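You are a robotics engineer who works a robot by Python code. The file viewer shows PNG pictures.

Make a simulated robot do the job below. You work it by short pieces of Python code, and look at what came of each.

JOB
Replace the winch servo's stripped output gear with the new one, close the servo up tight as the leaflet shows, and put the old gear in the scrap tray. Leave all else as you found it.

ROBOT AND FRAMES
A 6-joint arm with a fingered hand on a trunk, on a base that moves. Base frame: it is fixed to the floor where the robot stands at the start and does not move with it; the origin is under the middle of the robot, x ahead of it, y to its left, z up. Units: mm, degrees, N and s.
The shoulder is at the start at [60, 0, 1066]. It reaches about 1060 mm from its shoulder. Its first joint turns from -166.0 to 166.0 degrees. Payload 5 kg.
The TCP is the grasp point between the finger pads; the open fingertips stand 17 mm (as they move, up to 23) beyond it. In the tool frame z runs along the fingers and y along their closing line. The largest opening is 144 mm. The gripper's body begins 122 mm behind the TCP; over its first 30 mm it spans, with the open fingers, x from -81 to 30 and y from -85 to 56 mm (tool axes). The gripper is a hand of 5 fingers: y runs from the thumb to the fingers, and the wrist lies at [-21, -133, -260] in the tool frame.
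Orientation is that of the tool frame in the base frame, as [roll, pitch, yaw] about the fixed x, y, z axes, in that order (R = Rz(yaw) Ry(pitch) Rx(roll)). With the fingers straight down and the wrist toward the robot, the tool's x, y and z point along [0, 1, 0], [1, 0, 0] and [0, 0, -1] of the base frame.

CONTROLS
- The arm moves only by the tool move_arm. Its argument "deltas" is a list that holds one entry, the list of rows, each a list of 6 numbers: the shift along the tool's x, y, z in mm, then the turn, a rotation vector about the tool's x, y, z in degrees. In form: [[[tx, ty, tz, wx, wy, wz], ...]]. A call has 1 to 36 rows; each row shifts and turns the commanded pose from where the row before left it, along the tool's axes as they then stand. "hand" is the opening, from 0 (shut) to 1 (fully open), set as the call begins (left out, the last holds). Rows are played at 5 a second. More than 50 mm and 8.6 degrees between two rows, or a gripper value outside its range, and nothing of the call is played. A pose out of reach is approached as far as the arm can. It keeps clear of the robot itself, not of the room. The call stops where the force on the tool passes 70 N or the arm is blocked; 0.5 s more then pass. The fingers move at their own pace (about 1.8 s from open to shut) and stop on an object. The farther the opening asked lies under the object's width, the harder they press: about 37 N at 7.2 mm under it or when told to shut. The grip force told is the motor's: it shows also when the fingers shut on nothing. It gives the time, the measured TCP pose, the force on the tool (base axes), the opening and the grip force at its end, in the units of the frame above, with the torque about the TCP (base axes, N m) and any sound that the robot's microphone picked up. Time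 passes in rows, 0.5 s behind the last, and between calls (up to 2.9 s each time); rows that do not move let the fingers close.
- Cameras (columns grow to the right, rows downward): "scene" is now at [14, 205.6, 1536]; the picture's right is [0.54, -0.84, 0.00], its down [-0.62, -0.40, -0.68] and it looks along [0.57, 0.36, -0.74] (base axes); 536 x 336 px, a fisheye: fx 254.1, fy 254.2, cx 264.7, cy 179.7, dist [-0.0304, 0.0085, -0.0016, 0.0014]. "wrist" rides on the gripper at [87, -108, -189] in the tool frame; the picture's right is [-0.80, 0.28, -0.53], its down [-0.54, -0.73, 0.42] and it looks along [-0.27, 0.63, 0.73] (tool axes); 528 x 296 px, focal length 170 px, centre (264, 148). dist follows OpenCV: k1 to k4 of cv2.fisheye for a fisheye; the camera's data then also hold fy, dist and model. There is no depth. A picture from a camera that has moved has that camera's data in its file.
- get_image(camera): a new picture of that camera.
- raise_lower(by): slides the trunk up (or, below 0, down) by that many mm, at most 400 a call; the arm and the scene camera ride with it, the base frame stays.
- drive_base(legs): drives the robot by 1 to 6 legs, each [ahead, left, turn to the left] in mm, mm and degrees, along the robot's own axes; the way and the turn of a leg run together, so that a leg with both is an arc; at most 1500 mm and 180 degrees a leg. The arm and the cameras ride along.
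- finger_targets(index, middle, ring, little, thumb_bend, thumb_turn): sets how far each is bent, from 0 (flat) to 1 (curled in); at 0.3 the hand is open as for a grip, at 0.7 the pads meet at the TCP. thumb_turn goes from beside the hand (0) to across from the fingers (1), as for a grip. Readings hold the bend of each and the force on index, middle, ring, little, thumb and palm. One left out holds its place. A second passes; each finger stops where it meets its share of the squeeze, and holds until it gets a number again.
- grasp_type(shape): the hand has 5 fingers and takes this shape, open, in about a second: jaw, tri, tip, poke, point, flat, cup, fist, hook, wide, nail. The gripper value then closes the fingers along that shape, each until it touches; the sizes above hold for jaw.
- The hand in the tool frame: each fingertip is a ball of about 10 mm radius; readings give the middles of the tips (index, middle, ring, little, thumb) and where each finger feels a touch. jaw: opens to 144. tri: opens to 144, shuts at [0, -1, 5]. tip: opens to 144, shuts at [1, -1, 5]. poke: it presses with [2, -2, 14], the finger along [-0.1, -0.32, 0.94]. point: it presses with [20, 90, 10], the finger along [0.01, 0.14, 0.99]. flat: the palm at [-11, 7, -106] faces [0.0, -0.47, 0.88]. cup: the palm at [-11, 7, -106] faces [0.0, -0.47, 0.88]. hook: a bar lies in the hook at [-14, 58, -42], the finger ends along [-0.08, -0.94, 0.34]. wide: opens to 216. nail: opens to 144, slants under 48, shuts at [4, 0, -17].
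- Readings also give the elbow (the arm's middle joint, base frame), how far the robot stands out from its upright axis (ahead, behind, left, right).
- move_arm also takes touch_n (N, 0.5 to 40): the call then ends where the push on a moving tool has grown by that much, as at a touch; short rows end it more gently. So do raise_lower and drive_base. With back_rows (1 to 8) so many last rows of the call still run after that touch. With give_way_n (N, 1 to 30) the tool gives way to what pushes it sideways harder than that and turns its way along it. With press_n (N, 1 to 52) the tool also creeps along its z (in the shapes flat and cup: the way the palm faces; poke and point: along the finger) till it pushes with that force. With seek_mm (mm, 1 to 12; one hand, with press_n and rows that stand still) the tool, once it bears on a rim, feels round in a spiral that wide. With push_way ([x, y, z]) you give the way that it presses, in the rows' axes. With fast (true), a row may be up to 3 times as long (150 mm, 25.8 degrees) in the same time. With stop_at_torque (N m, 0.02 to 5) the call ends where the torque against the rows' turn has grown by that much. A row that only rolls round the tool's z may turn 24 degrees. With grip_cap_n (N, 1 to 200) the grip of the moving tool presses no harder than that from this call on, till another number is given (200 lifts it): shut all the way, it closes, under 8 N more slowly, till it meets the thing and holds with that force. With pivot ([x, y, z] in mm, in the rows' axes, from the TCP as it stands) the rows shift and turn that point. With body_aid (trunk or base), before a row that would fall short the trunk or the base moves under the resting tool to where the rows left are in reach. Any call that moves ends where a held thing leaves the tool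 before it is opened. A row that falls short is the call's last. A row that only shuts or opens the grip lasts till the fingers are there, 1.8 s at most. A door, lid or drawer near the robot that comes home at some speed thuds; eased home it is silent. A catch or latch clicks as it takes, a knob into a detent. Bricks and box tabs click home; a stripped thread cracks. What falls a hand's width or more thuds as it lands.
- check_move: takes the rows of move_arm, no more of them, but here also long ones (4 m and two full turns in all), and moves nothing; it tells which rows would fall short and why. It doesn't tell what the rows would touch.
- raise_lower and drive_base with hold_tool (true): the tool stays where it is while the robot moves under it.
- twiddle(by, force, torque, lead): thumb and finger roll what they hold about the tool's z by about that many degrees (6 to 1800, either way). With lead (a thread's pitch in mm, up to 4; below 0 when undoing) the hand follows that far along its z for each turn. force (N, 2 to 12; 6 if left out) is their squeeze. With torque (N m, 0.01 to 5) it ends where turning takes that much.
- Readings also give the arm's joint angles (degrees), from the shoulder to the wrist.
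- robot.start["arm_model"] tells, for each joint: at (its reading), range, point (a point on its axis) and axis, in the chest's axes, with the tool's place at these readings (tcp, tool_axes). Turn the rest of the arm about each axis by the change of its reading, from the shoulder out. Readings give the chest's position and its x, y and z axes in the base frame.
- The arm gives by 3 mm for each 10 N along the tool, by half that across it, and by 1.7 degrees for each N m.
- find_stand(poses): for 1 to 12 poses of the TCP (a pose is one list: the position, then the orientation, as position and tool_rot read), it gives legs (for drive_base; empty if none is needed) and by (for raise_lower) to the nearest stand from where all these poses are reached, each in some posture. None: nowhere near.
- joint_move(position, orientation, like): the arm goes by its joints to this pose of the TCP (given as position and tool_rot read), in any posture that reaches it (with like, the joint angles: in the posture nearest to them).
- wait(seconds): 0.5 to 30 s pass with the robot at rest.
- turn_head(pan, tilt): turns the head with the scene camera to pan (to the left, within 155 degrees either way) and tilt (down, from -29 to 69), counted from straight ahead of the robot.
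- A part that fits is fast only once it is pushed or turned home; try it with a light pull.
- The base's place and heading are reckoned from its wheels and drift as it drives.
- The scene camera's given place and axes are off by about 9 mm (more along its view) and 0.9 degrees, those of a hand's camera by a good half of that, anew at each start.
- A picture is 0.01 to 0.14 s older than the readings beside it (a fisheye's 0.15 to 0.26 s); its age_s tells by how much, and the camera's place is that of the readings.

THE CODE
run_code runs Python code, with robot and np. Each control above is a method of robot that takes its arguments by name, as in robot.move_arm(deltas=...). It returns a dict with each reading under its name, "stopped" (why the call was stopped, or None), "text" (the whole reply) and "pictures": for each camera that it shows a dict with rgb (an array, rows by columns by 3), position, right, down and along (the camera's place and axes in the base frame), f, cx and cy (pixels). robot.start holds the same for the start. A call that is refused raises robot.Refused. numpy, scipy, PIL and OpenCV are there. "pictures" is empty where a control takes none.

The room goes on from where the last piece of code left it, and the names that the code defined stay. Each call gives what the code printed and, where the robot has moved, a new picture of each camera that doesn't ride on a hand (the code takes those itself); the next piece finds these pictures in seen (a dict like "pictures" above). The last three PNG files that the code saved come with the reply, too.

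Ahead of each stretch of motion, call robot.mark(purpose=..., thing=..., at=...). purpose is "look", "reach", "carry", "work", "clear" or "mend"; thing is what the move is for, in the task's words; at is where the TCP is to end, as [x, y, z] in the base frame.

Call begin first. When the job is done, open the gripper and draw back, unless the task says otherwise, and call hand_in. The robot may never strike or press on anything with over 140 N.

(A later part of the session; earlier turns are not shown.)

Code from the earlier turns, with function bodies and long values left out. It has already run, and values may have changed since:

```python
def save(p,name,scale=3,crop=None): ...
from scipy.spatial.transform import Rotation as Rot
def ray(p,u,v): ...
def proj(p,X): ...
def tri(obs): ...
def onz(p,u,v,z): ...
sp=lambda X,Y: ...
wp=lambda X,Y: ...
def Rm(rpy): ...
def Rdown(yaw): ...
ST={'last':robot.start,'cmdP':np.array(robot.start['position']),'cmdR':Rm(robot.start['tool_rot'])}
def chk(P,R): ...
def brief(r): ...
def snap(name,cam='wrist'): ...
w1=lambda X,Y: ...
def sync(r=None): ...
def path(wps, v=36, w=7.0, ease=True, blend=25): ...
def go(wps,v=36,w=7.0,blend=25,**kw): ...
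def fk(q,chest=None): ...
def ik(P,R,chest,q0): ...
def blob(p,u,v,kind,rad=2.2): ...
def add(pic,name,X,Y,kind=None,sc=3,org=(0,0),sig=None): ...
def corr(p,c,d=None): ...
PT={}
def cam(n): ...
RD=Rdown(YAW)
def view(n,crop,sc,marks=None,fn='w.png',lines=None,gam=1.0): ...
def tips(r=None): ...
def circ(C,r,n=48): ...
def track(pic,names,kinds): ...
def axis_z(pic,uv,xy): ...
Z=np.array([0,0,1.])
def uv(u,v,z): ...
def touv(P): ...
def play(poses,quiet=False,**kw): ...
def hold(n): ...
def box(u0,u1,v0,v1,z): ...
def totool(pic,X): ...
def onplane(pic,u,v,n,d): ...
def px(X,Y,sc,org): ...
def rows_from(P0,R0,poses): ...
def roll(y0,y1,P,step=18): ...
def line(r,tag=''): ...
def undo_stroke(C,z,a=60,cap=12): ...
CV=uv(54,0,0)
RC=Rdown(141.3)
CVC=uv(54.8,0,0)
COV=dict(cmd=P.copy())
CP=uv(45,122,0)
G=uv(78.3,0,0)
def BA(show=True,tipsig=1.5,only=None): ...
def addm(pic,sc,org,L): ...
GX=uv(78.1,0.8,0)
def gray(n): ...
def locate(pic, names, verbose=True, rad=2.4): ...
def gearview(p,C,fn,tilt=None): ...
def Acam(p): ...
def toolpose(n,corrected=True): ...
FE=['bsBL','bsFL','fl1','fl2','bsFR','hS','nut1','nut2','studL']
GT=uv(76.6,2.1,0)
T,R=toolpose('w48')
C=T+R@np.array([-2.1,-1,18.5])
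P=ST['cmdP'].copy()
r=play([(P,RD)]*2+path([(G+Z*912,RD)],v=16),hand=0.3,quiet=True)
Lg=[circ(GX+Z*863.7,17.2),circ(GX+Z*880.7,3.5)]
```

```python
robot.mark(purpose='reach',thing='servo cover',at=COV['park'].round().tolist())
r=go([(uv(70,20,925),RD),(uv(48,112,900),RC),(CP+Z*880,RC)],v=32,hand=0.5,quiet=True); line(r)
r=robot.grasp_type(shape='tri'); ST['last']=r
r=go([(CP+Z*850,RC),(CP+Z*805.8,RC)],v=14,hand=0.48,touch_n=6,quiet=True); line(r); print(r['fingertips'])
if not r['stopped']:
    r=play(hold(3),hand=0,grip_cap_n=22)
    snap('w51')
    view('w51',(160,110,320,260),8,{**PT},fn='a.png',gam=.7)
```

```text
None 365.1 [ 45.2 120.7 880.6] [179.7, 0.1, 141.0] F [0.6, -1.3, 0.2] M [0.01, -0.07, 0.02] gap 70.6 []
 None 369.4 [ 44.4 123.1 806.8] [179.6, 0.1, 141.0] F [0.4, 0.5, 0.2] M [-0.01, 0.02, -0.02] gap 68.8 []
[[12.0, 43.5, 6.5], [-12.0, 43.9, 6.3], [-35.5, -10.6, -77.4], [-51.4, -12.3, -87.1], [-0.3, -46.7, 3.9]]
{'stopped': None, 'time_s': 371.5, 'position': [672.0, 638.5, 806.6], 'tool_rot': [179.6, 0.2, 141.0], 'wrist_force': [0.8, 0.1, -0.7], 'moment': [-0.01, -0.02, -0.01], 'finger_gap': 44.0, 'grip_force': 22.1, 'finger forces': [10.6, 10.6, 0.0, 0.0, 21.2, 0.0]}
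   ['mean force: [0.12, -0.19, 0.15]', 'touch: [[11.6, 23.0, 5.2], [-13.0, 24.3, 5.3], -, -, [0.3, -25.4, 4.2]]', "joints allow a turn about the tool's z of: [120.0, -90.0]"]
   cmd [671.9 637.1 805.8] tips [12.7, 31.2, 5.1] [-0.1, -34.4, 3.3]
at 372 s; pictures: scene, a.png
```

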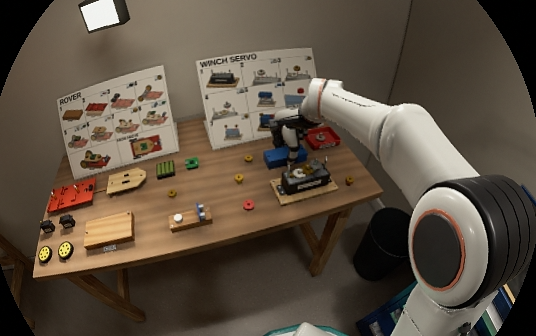

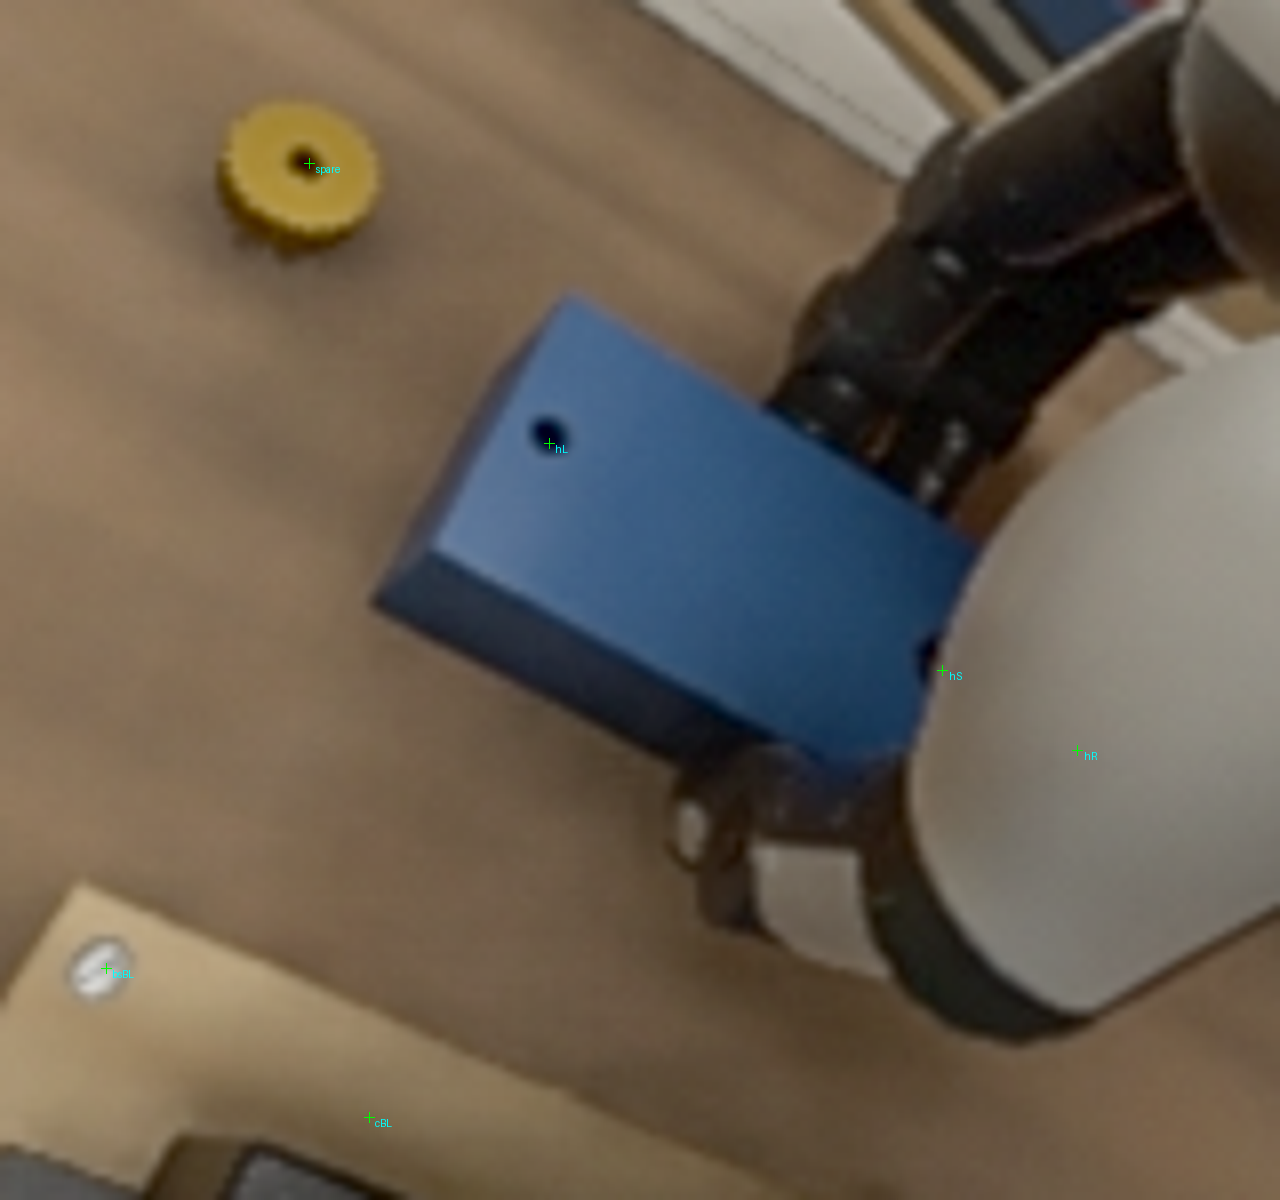

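```python
robot.mark(purpose='carry',thing='servo cover',at=(CV+Z*862).round().tolist())
r=go([(CP+Z*850,RC),(uv(46,112,926),RC),(uv(53,20,928),RC),(CVC+Z*926,RC)],v=28,blend=15,quiet=True); line(r)
snap('w52'); snap('s52','scene')
FC=['bsBL','bsFL','fl1','fl2','bsFR','nut1','nut2','spare']
for n in ['w31','w32','w52']:
    locate(n,FC); T,R=toolpose(n); print(touv(T),Rot.from_matrix(R).as_euler('xyz',degrees=True).round(2))
view('w52',(160,110,320,260),8,{**PT},fn='a.png',gam=.7)
view('s52',(265,120,365,210),13,{**PT},fn='s.png',gam=.7)
```

```text
None 374.2 [ 54.9  -0.4 925.6] [179.7, 0.0, 140.8] F [0.5, -0.6, -1.2] M [0.01, 0.03, 0.03] gap 44.0 ['touch: [[11.6, 22.9, 4.2], [-12.6, 25.0, 4.9], -, -, [0.6, -26.1, 3.9]]']
w31 read [ 55.8   0.4 861.3] vis [ 55.5   1.2 860.9] res {'bsBL': 0.3, 'bsFL': 0.4, 'fl1': 0.3, 'fl2': 0.5, 'bsFR': 0.4, 'nut1': 0.2, 'nut2': 0.3, 'spare': 0.1}
[ 54.8   1.2 861.3] [179.87   0.01 140.96]
w32 read [ 54.5   0.8 926.8] vis [ 54.2   0.9 926.7] res {'bsBL': 0.1, 'bsFL': 0.2, 'fl1': 0.3, 'fl2': 0.1, 'bsFR': 0.0, 'nut1': 0.2, 'nut2': 0.2, 'spare': 0.1}
[ 54.1   0.9 926.3] [179.97  -0.08 140.92]
w52 read [ 54.9  -0.4 925.6] vis [ 54.5   0.  925.8] res {'bsBL': 0.1, 'bsFL': 0.4, 'fl1': 0.3, 'fl2': 0.2, 'bsFR': 0.2, 'nut1': 0.1, 'nut2': 0.3, 'spare': 0.1}
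[ 54.6  -0.3 926.2] [179.62  -0.02 140.85]
at 374 s; pictures: scene, a.png, s.png
```

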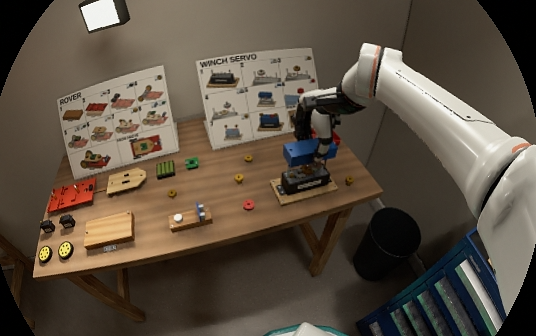

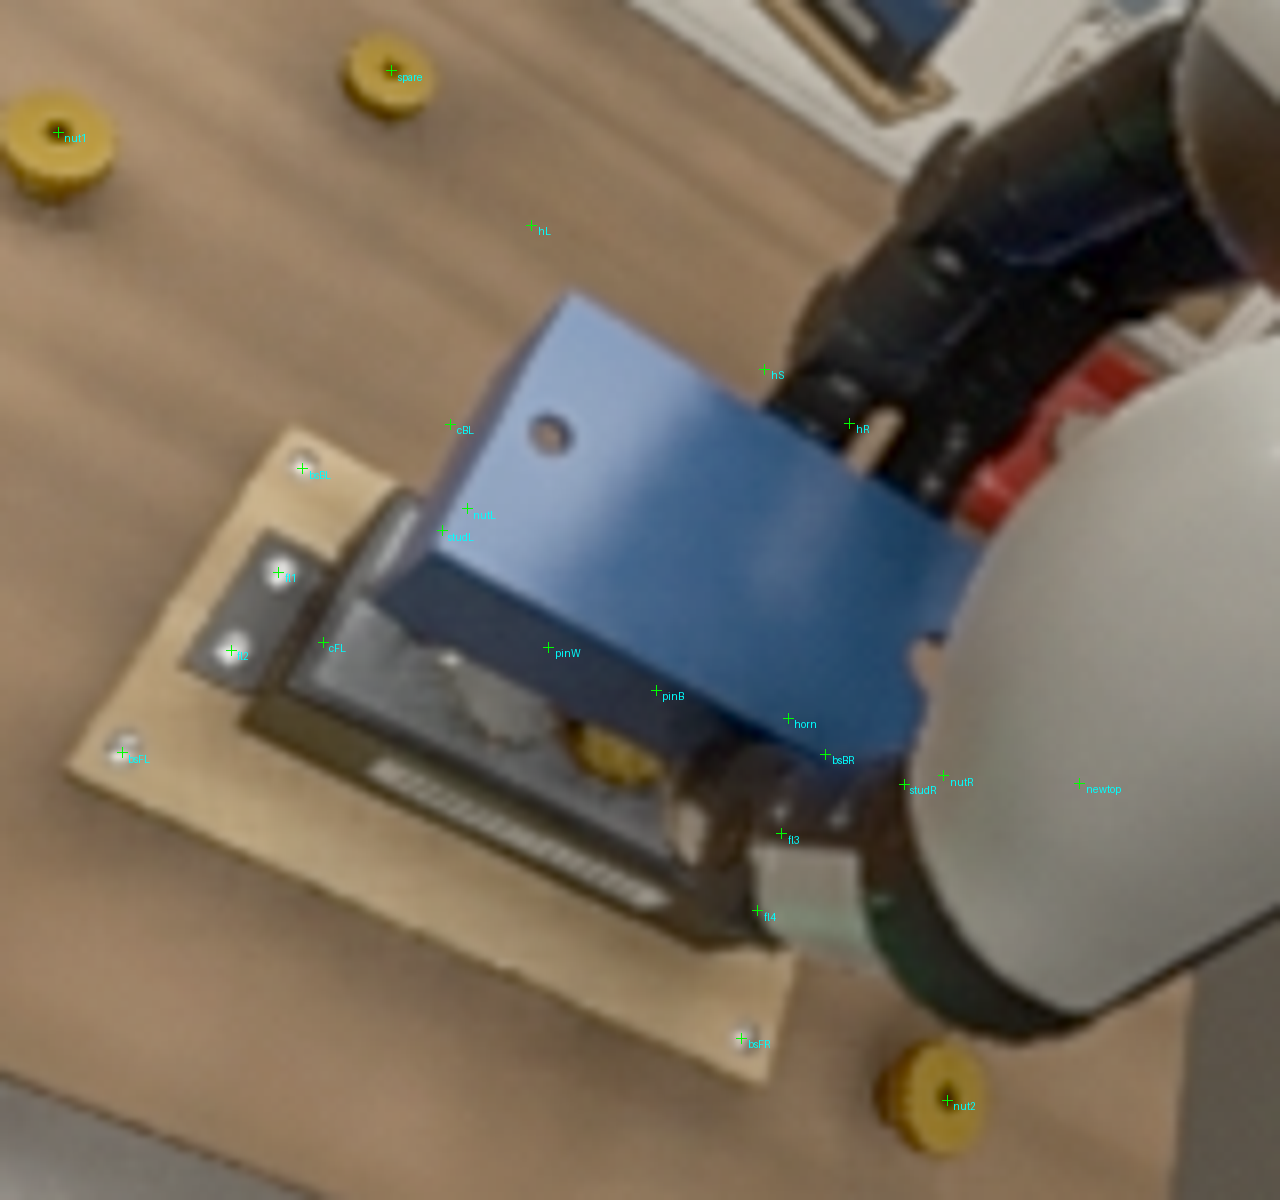

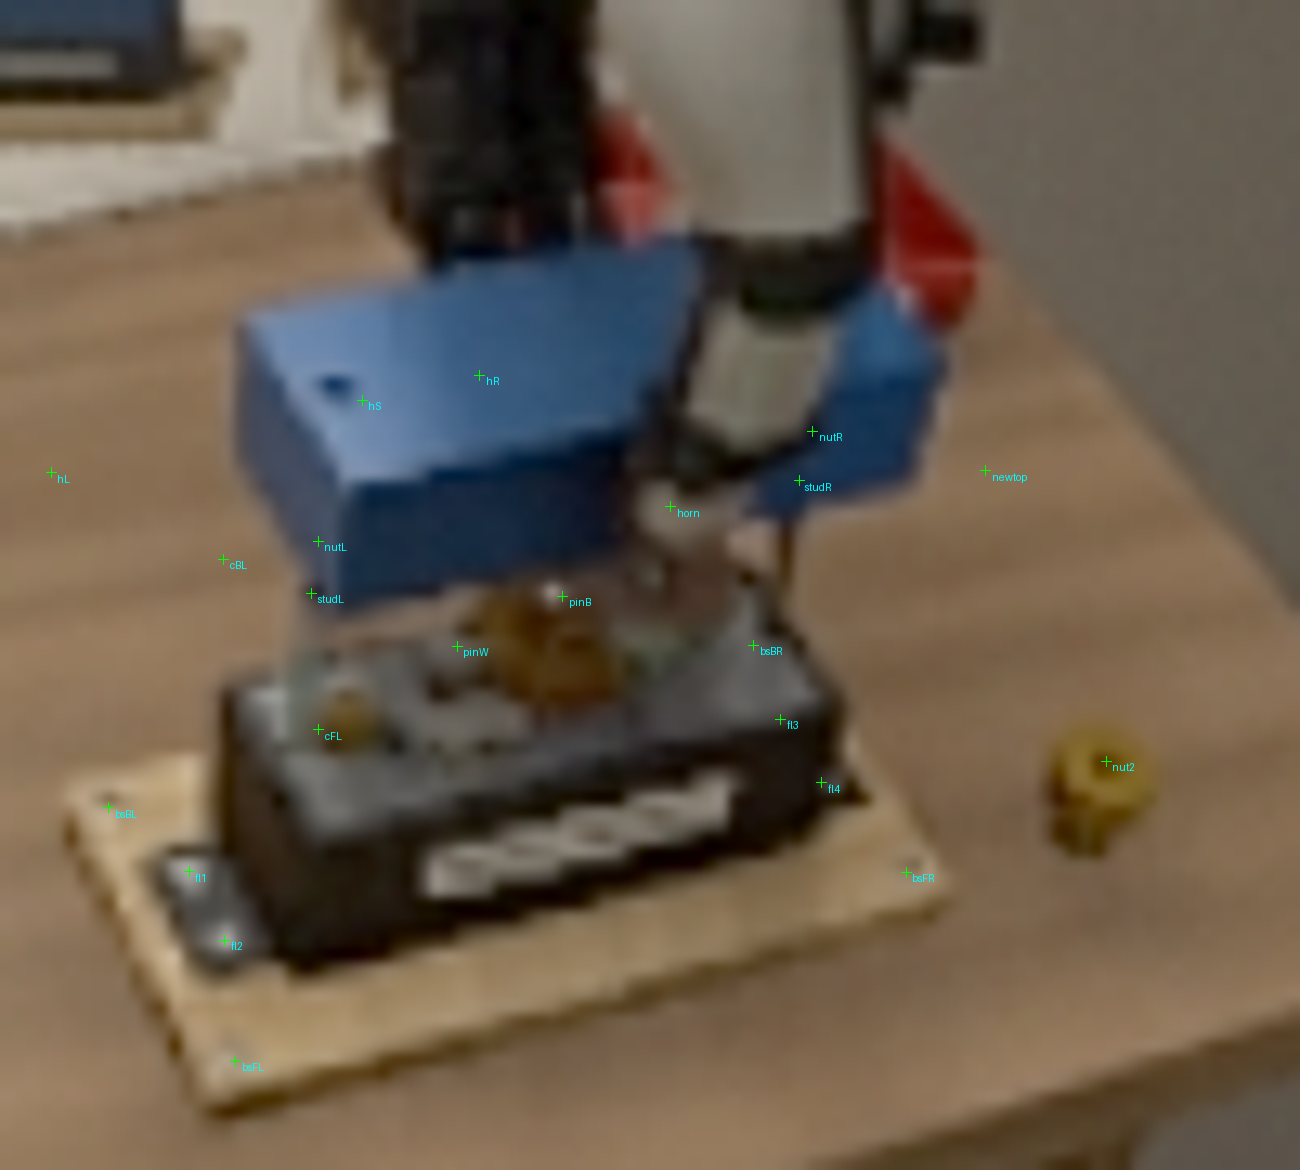

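```python
CVD=uv(54.6,0.8,0); RC2=Rdown(141.4)
r=go([(CVD+Z*884,RC2)],v=9,touch_n=3,quiet=True); line(r)
snap('w53'); locate('w53',['bsBL','bsFL','fl1','fl2','bsFR','nut1','nut2']); T,R=toolpose('w53'); print(touv(T),Rot.from_matrix(R).as_euler('xyz',degrees=True).round(2))
o,d=ray(cam('w53'),*px(551,435,8,(160,110))); print('hole',touv(onplane('w53',*px(551,435,8,(160,110)),Z,T[2]+8.5)))
print('hole31',touv(onplane('w31',*px(551,433,8,(160,110)),Z,toolpose('w31')[0][2]+9)))
view('w53',(160,110,320,260),8,{**PT},fn='a.png',gam=.7)
```

```text
None 376.3 [ 53.4   1.8 882.3] [179.8, 0.0, 140.8] F [0.1, -0.2, -0.5] M [-0.02, 0.01, -0.02] gap 44.0 ['touch: [[11.3, 22.4, 4.6], [-12.7, 24.4, 4.6], -, -, [-0.1, -26.7, 3.8]]']
w53 read [ 53.4   1.8 882.3] vis [ 52.8   1.1 882.2] res {'bsBL': 0.0, 'bsFL': 0.1, 'fl1': 0.4, 'fl2': 0.1, 'bsFR': 0.0, 'nut1': 0.0, 'nut2': 0.3}
[ 52.8   1.9 884.8] [179.74   0.05 140.9 ]
hole [ -2.2  -0.2 893.3]
hole31 [ -0.3  -0.9 870.3]
at 376 s; pictures: scene, a.png
```

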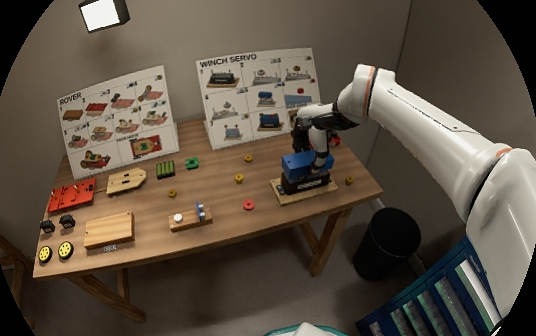

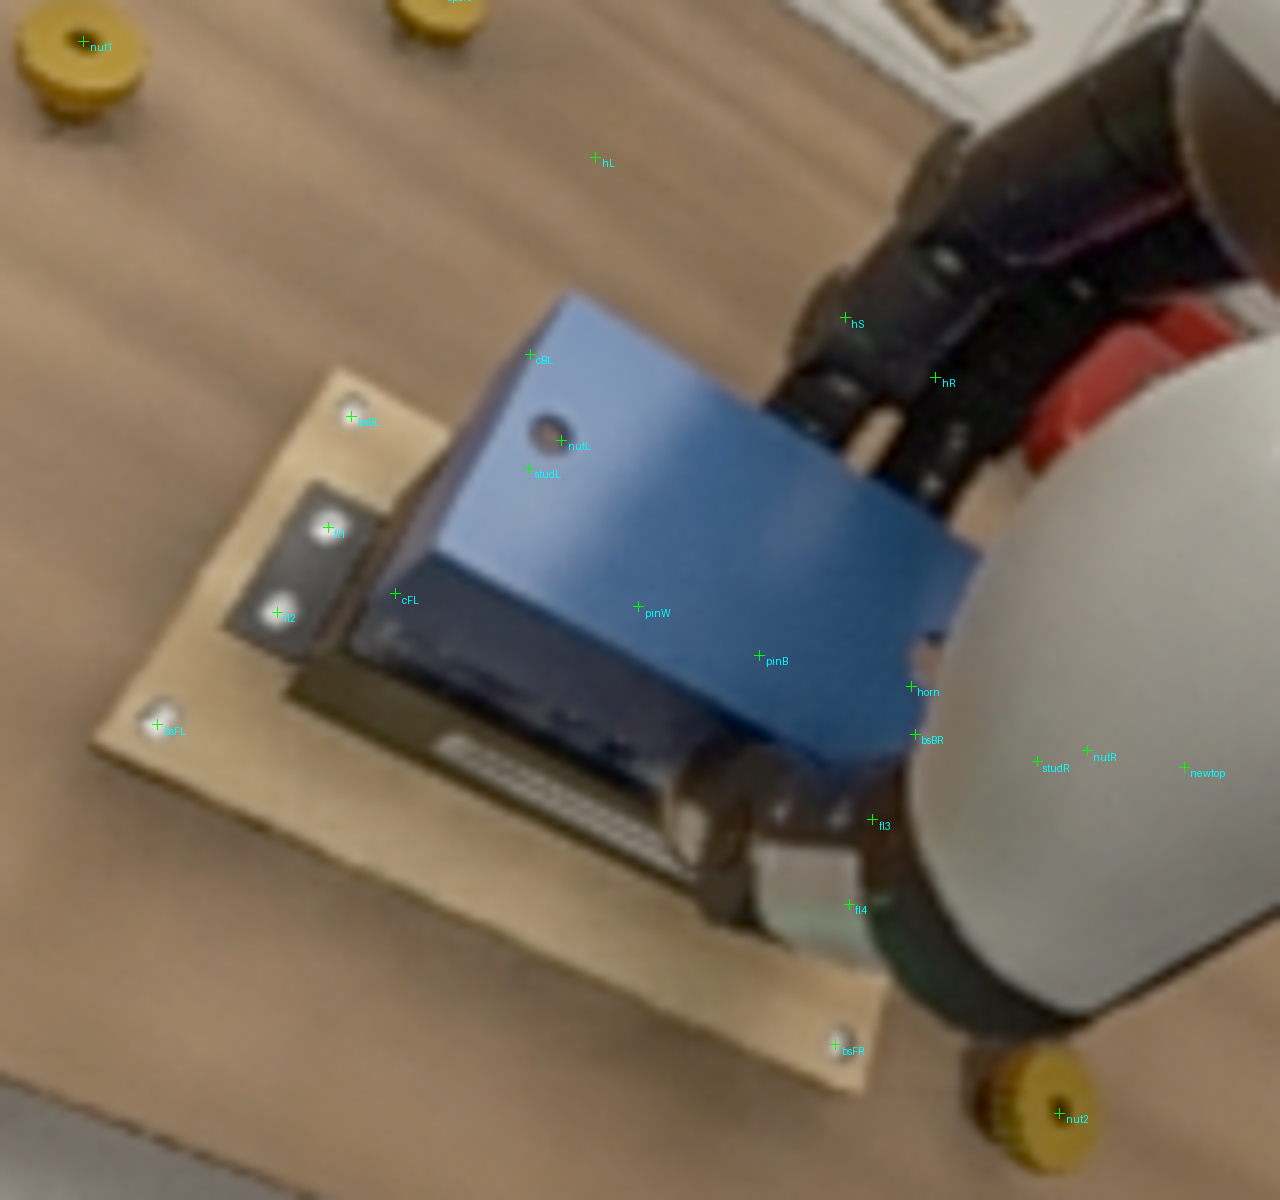

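```python
robot.mark(purpose='work',thing='servo cover',at=(CV+Z*862).round().tolist())
CVD=uv(55.8,0.4,0)
r=play([(CVD+Z*z,RC2) for z in np.arange(882.5,857,-1.5)],touch_n=5)
snap('w54'); locate('w54',['bsBL','bsFL','fl1','fl2','bsFR','nut2']); T,R=toolpose('w54'); print(touv(T),Rot.from_matrix(R).as_euler('xyz',degrees=True).round(2))
view('w54',(160,110,320,260),8,{},fn='a.png',gam=.7)
```

```text
{'stopped': "stopped in row 17: the force on the tool changed by as much as was asked; the commanded pose now lies on the row's line, as far along as the tool got", 'time_s': 380.5, 'position': [604.5, 537.4, 861.5], 'tool_rot': [179.7, 0.1, 140.8], 'wrist_force': [0.9, 1.1, 1.5], 'moment': [0.03, -0.02, 0.01], 'finger_gap': 43.9, 'grip_force': 21.8, 'finger forces': [10.7, 10.6, 0.0, 0.0, 20.5, 0.0]}
   ['touch: [[12.3, 24.2, 5.3], [-12.7, 23.6, 4.9], -, -, [1.4, -26.5, 4.2]]', "joints allow a turn about the tool's z of: [150.0, -100.0]", "stopped in row 17: the force on the tool changed by as much as was asked; the commanded pose now lies on the row's line, as far along as the tool got"]
   cmd [603.8 535.8 861.5] tips [13.4, 30.6, 5.0] [1.3, -33.7, 4.2]
w54 read [ 55.3   2.1 861.5] vis [ 55.9   2.6 861.3] res {'bsBL': 0.2, 'bsFL': 0.3, 'fl1': 0.3, 'fl2': 0.4, 'bsFR': 0.3, 'nut2': 0.4}
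[ 55.6   1.  862.8] [179.75   0.09 140.91]
at 381 s; pictures: scene, a.png
```

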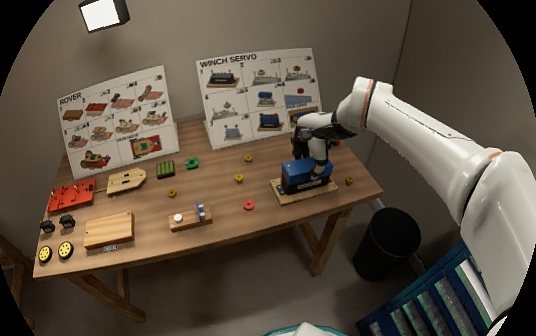

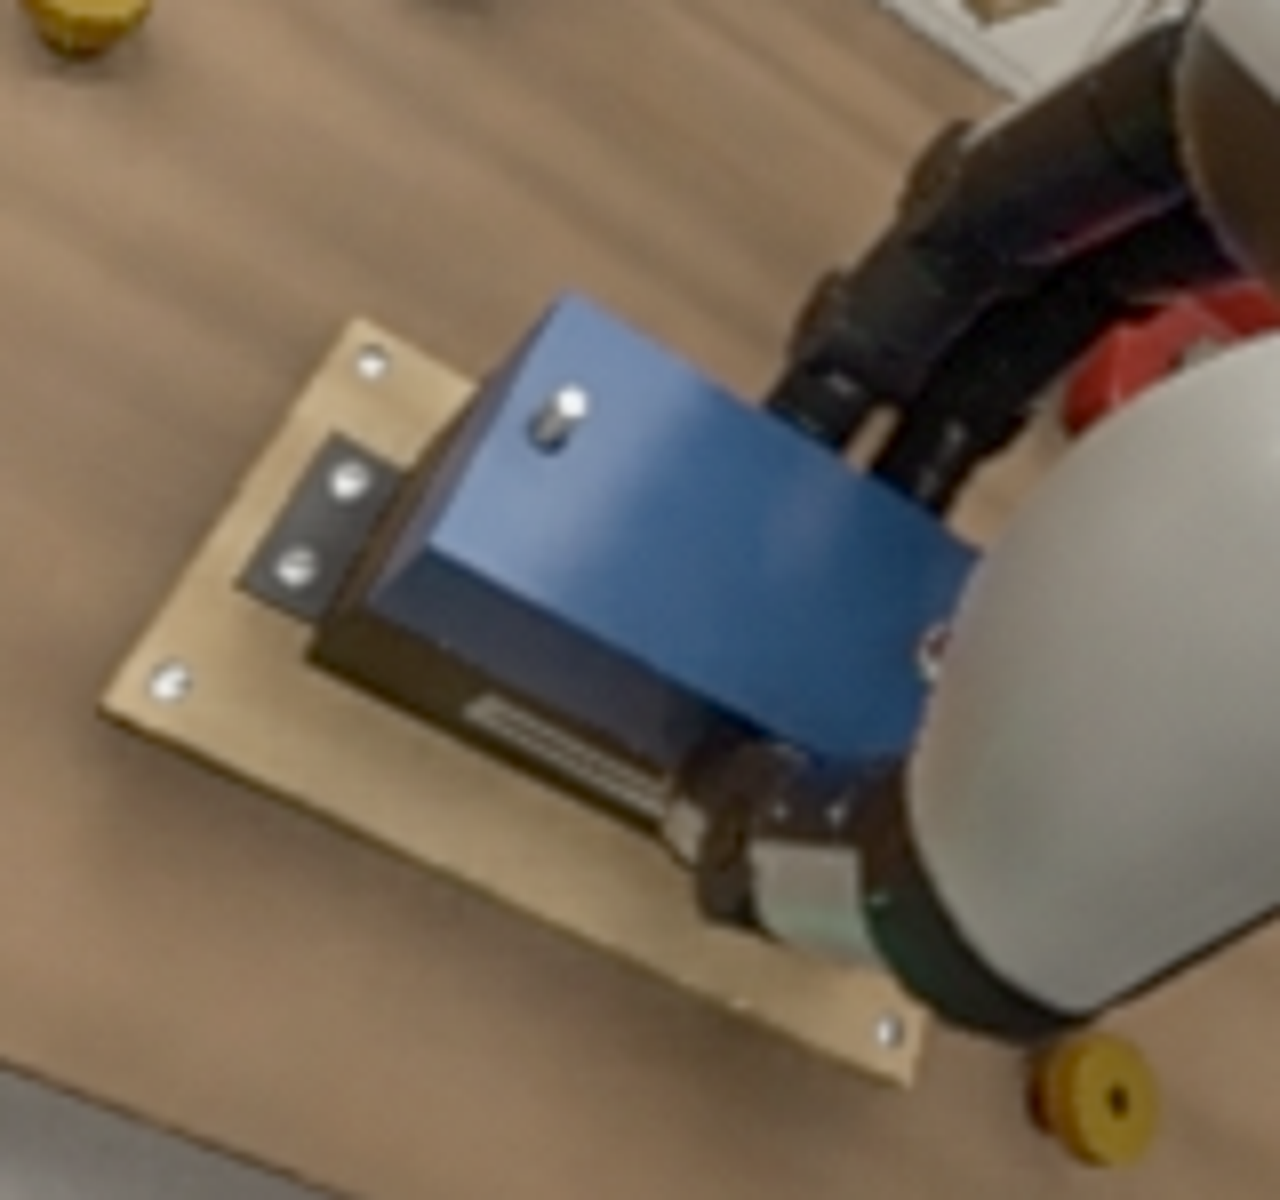

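```python
P=ST['cmdP'].copy()
r=play([(P-Z*1.5,RC2),(P-Z*3,RC2),(P-Z*4,RC2),(P-Z*4,RC2),(P-Z*4,RC2)],touch_n=16,quiet=True); line(r)
robot.mark(purpose='clear',thing='servo cover',at=(CV+Z*920).round().tolist())
r=play([(P,RC2)]*2+path([(CVD+Z*925,RC2)],v=24),hand=0.48,quiet=True); line(r)
snap('w55'); snap('s55','scene')
HT=PT['hornT']*[1,1,0]; print(touv(PT['hornT']))
robot.mark(purpose='reach',thing='horn',at=(HT+Z*795).round().tolist())
r=robot.grasp_type(shape='tip'); ST['last']=r
r=go([(uv(-95,-14,922),RD),(HT+Z*870,RD),(HT+Z*822,RD)],v=32,hand=0.3,quiet=True); line(r)
snap('w56')
locate('w55',FC)
view('w55',(160,110,320,260),8,{k:PT[k] for k in ['cBL','cFL','horn','studL']},fn='a.png',gam=.7)
view('w56',(195,100,305,240),9,{**PT,**tips()},fn='b.png',gam=.7,lines=[circ(PT['hornT'],15.7)])
```

```text
None 381.7 [ 55.1   2.2 861.1] [179.6, 0.2, 140.9] F [0.9, 0.5, 7.3] M [-0.09, -0.02, -0.01] gap 44.0 ['touch: [[11.1, 21.3, 4.8], [-11.0, 24.1, 5.2], -, -, [1.6, -26.5, 3.7]]']
 None 384.0 [ 53.5   0.2 925.5] [179.7, -0.1, 140.9] F [0.0, 0.0, 0.6] M [-0.01, 0.02, 0.04] gap 68.9 []
[-113.   -16.5  789.4]
 None 388.0 [-113.4  -14.2  823. ] [179.7, 0.1, 141.2] F [0.5, 0.2, 0.7] M [0.0, 0.03, 0.02] gap 43.0 []
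w55 read [ 53.5   0.2 925.5] vis [ 53.7   0.  925.8] res {'bsBL': 0.2, 'bsFL': 0.1, 'fl1': 0.1, 'fl2': 0.4, 'bsFR': 0.2, 'nut1': 0.2, 'nut2': 0.2, 'spare': 0.2}
at 388 s; pictures: scene, a.png, b.png
```

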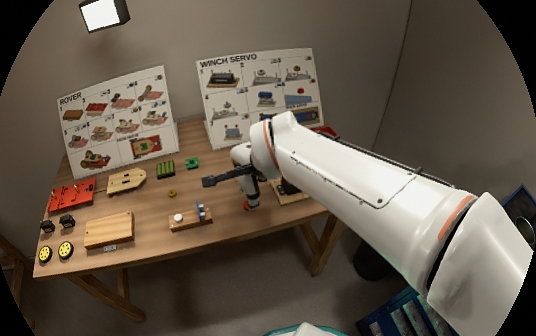

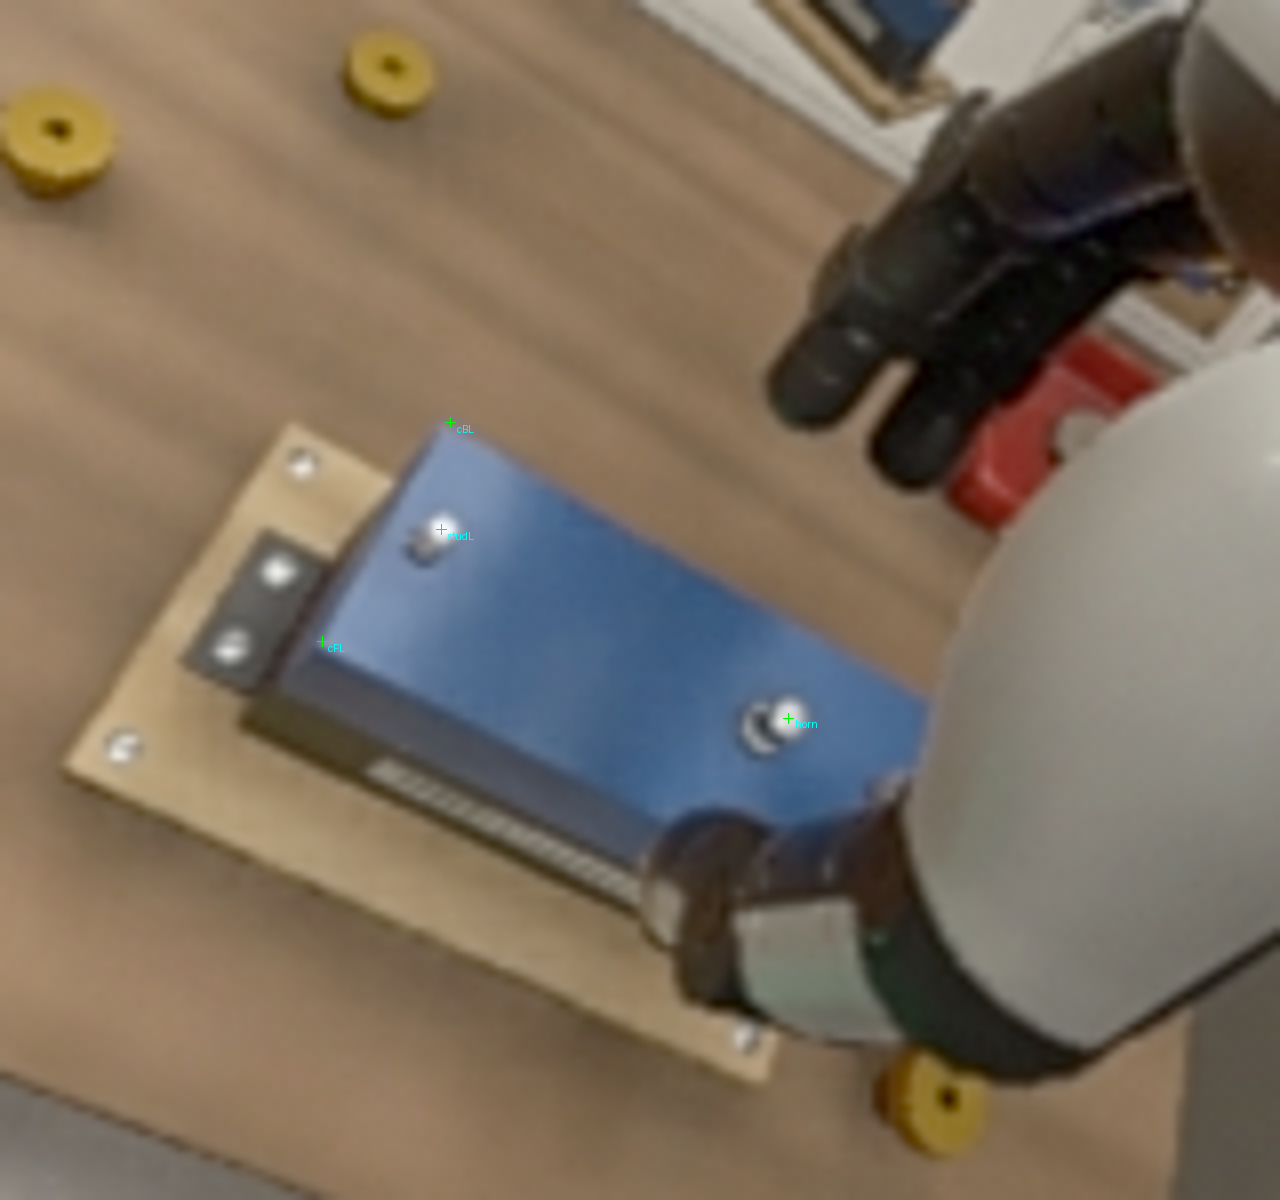

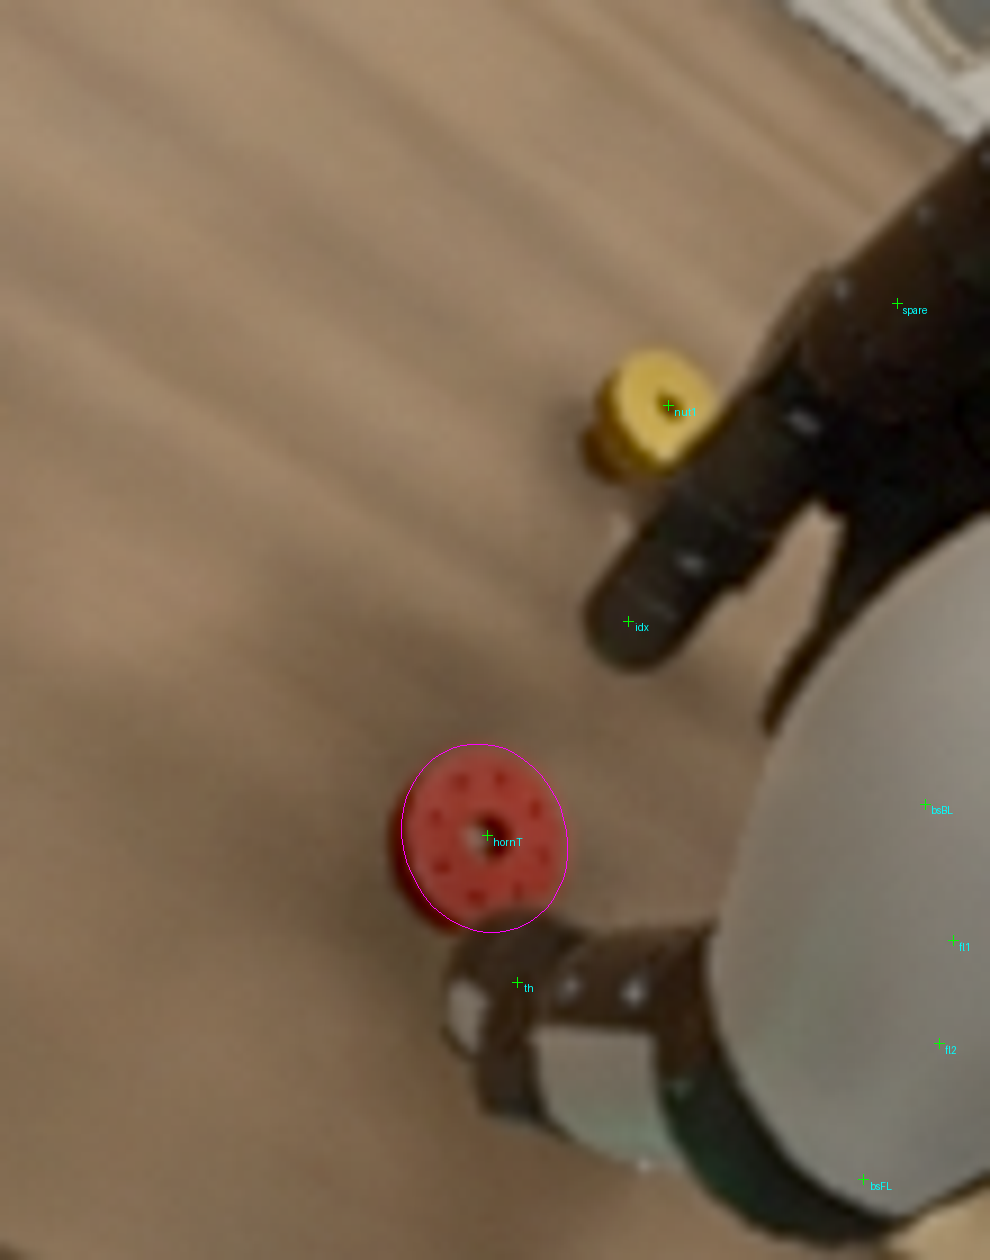

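```python
HC=uv(-113.4,-17,0)
r=play([(HC+Z*z,RD) for z in (817,811,805,801,798.5,797,795.7,794.5,793.3,792,791)],hand=0.27,touch_n=2)
snap('w57')
view('w57',(215,140,305,230),12,{**PT,**tips()},fn='a.png',gam=.7,lines=[circ(PT['hornT'],15.7)])
```

```text
{'stopped': "stopped in row 8: the force on the tool changed by as much as was asked; the commanded pose now lies on the row's line, as far along as the tool got", 'time_s': 390.2, 'position': [462.6, 632.8, 797.7], 'tool_rot': [179.8, 0.1, 141.2], 'wrist_force': [-0.5, 0.0, 0.3], 'moment': [0.02, -0.04, -0.01], 'finger_gap': 40.5, 'grip_force': 0.1, 'finger forces': [0.1, 0.1, 0.0, 0.0, 0.1, 0.1]}
   ["joints allow a turn about the tool's z of: [0.0, 0.0]", "stopped in row 8: the force on the tool changed by as much as was asked; the commanded pose now lies on the row's line, as far along as the tool got"]
   cmd [461.4 628.8 797.7] tips [0.2, 29.7, 6.3] [0.4, -30.7, 4.0]
at 390 s; pictures: scene, a.png
```

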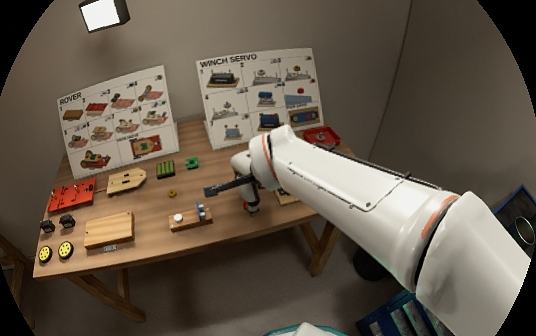

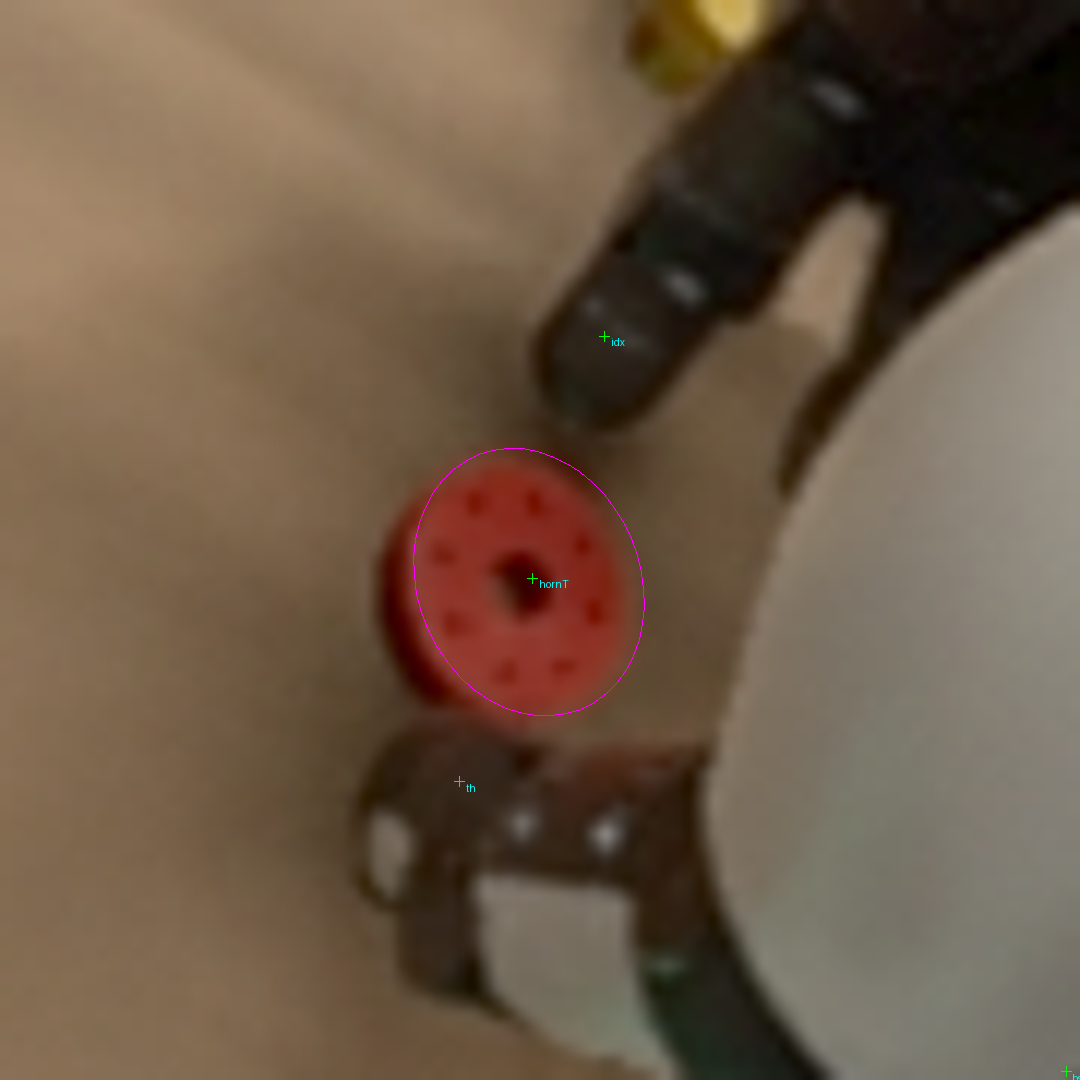

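```python
HC=uv(-113.4,-18,0)
r=play([(HC+Z*795.6,RD)]*5,hand=0,grip_cap_n=8); print(r['fingertips'])
snap('w58')
view('w58',(215,140,305,230),12,{**PT,**tips()},fn='a.png',gam=.7,lines=[circ(PT['hornT'],15.7)])
```

```text
{'stopped': None, 'time_s': 391.7, 'position': [461.3, 630.4, 797.9], 'tool_rot': [179.9, 0.0, 141.3], 'wrist_force': [-1.6, -1.6, 6.0], 'moment': [-0.08, 0.08, -0.01], 'finger_gap': 23.4, 'grip_force': 5.3, 'finger forces': [5.6, 0.0, 0.0, 0.0, 7.9, 0.0]}
   ['mean force: [-1.43, -1.41, 6.1]', 'touch: [[2.3, 14.2, 10.3], -, -, -, [1.8, -22.6, 12.0]]', "joints allow a turn about the tool's z of: [0.0, 0.0]"]
   cmd [460.7 628.  795.6] tips [0.5, 20.5, 4.9] [-0.7, -25.3, 3.9]
[[0.5, 20.5, 4.9], [-11.8, -4.5, -71.9], [-35.5, -10.1, -81.3], [-50.3, -10.8, -91.2], [-0.7, -25.3, 3.9]]
at 392 s; pictures: scene, a.png
```

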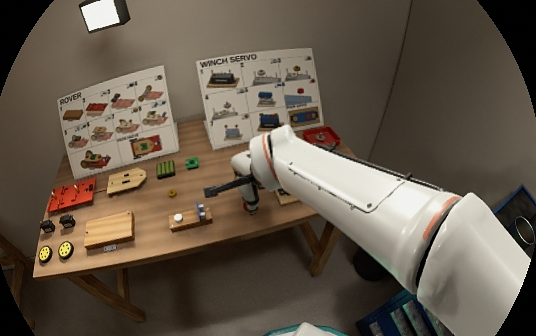

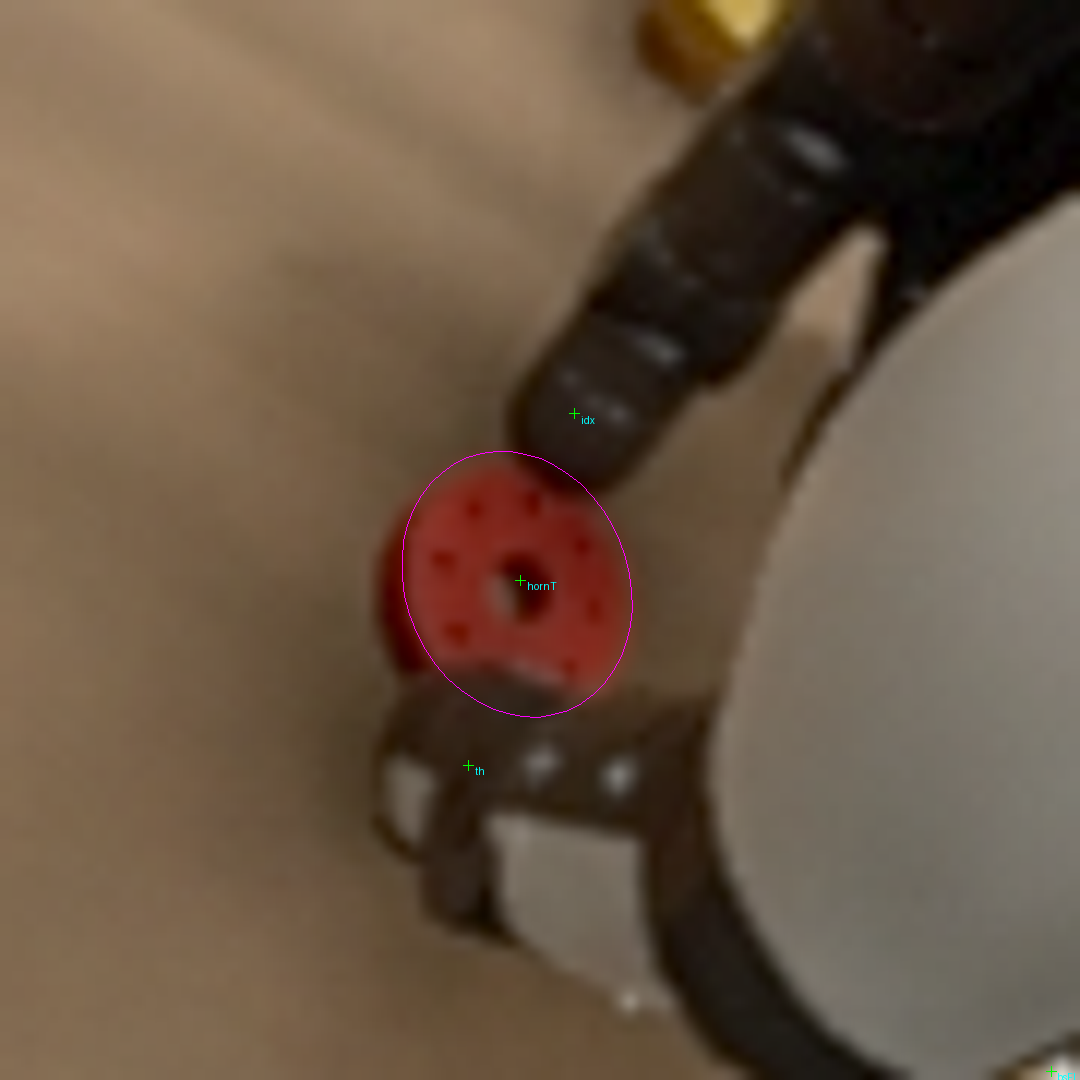

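```python
robot.mark(purpose='carry',thing='horn',at=(G+Z*888).round().tolist())
r=play([(HC+Z*z,RD) for z in (797,799,802,806,812)],grip_cap_n=7); print(r['fingertips'])
snap('w59')
view('w59',(215,140,305,230),12,{**tips()},fn='a.png',gam=.7)
```

```text
{'stopped': 'stopped in row 5: the held thing left the tool; the commanded pose is now the measured one', 'time_s': 393.3, 'position': [462.0, 628.9, 807.2], 'tool_rot': [179.8, 0.1, 141.3], 'wrist_force': [-0.9, -0.5, -0.2], 'moment': [-0.04, 0.04, -0.03], 'finger_gap': 4.1, 'grip_force': 0.0, 'finger forces': [0.0, 0.0, 0.0, 0.0, 0.0, 0.0]}
   ["joints allow a turn about the tool's z of: [220.0, 0.0]", 'stopped in row 5: the held thing left the tool; the commanded pose is now the measured one']
   cmd [462.  628.9 807.2] tips [1.7, 12.0, 5.9] [-0.2, -13.6, 4.7]
[[1.7, 12.0, 5.9], [-12.4, -5.0, -67.2], [-34.8, -10.5, -78.3], [-50.5, -12.4, -88.4], [-0.2, -13.6, 4.7]]
at 393 s; pictures: scene, a.png
```

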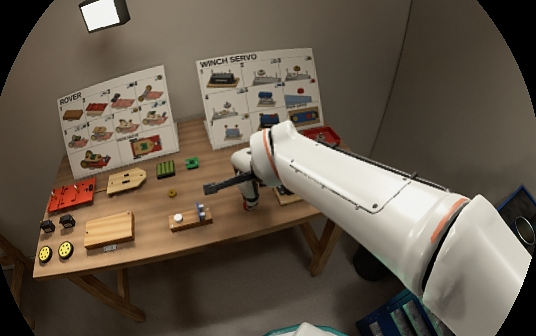

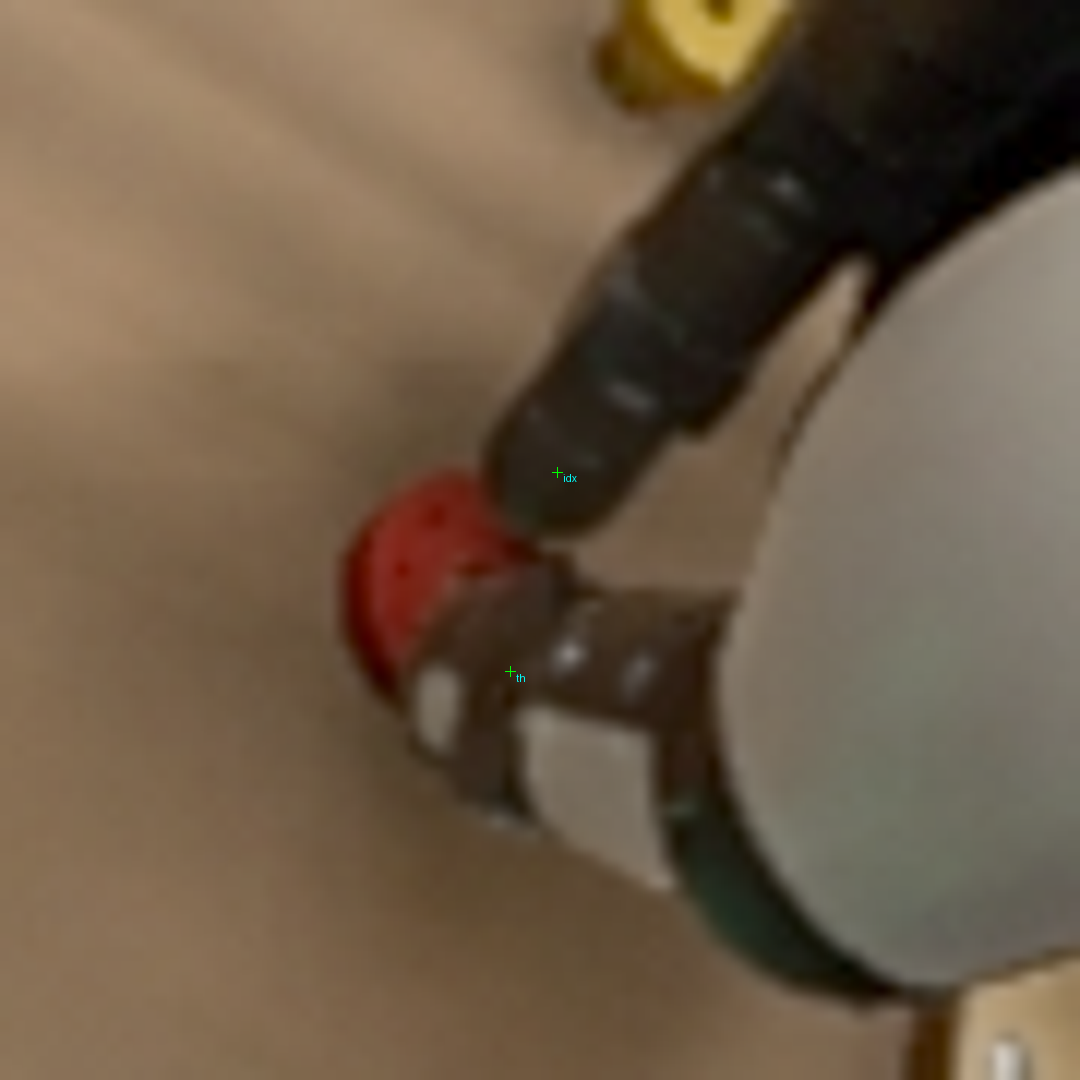

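```python
robot.mark(purpose='mend',thing='horn',at=(HC+Z*800).round().tolist())
r=go([(HC+Z*832,RD)],v=16,hand=0.3,quiet=True); line(r)
r=robot.grasp_type(shape='nail'); ST['last']=r
r=play(hold(1),hand=41/144); print(r['fingertips'],r['bend'])
snap('w60')
view('w60',(205,130,305,240),11,{**PT,**tips()},fn='a.png',gam=.7,lines=[circ(PT['hornT'],15.7)])
```

```text
None 394.8 [-113.5  -19.5  832.6] [179.7, 0.1, 141.9] F [-0.7, -0.1, 0.8] M [0.02, -0.02, 0.01] gap 40.6 []
{'stopped': None, 'time_s': 398.1, 'position': [459.6, 626.8, 832.4], 'tool_rot': [179.8, 0.1, 141.9], 'wrist_force': [-0.6, -0.9, 0.4], 'moment': [-0.02, 0.0, 0.01], 'finger_gap': 40.1, 'grip_force': 0.1, 'finger forces': [0.1, 0.1, 0.0, 0.1, 0.0, 0.0]}
   ['mean force: [-0.1, 0.18, 0.01]', "joints allow a turn about the tool's z of: [150.0, 0.0]"]
   cmd [460.7 628.  832. ] tips [3.2, 30.8, -16.5] [1.7, -32.6, -16.4]
[[3.2, 30.8, -16.5], [-12.4, -5.0, -67.2], [-35.3, -8.7, -78.8], [-50.5, -12.4, -88.4], [1.7, -32.6, -16.4]] [0.7, 0.93, 0.95, 0.96, 0.48, 1.0]
at 398 s; pictures: scene, a.png
```

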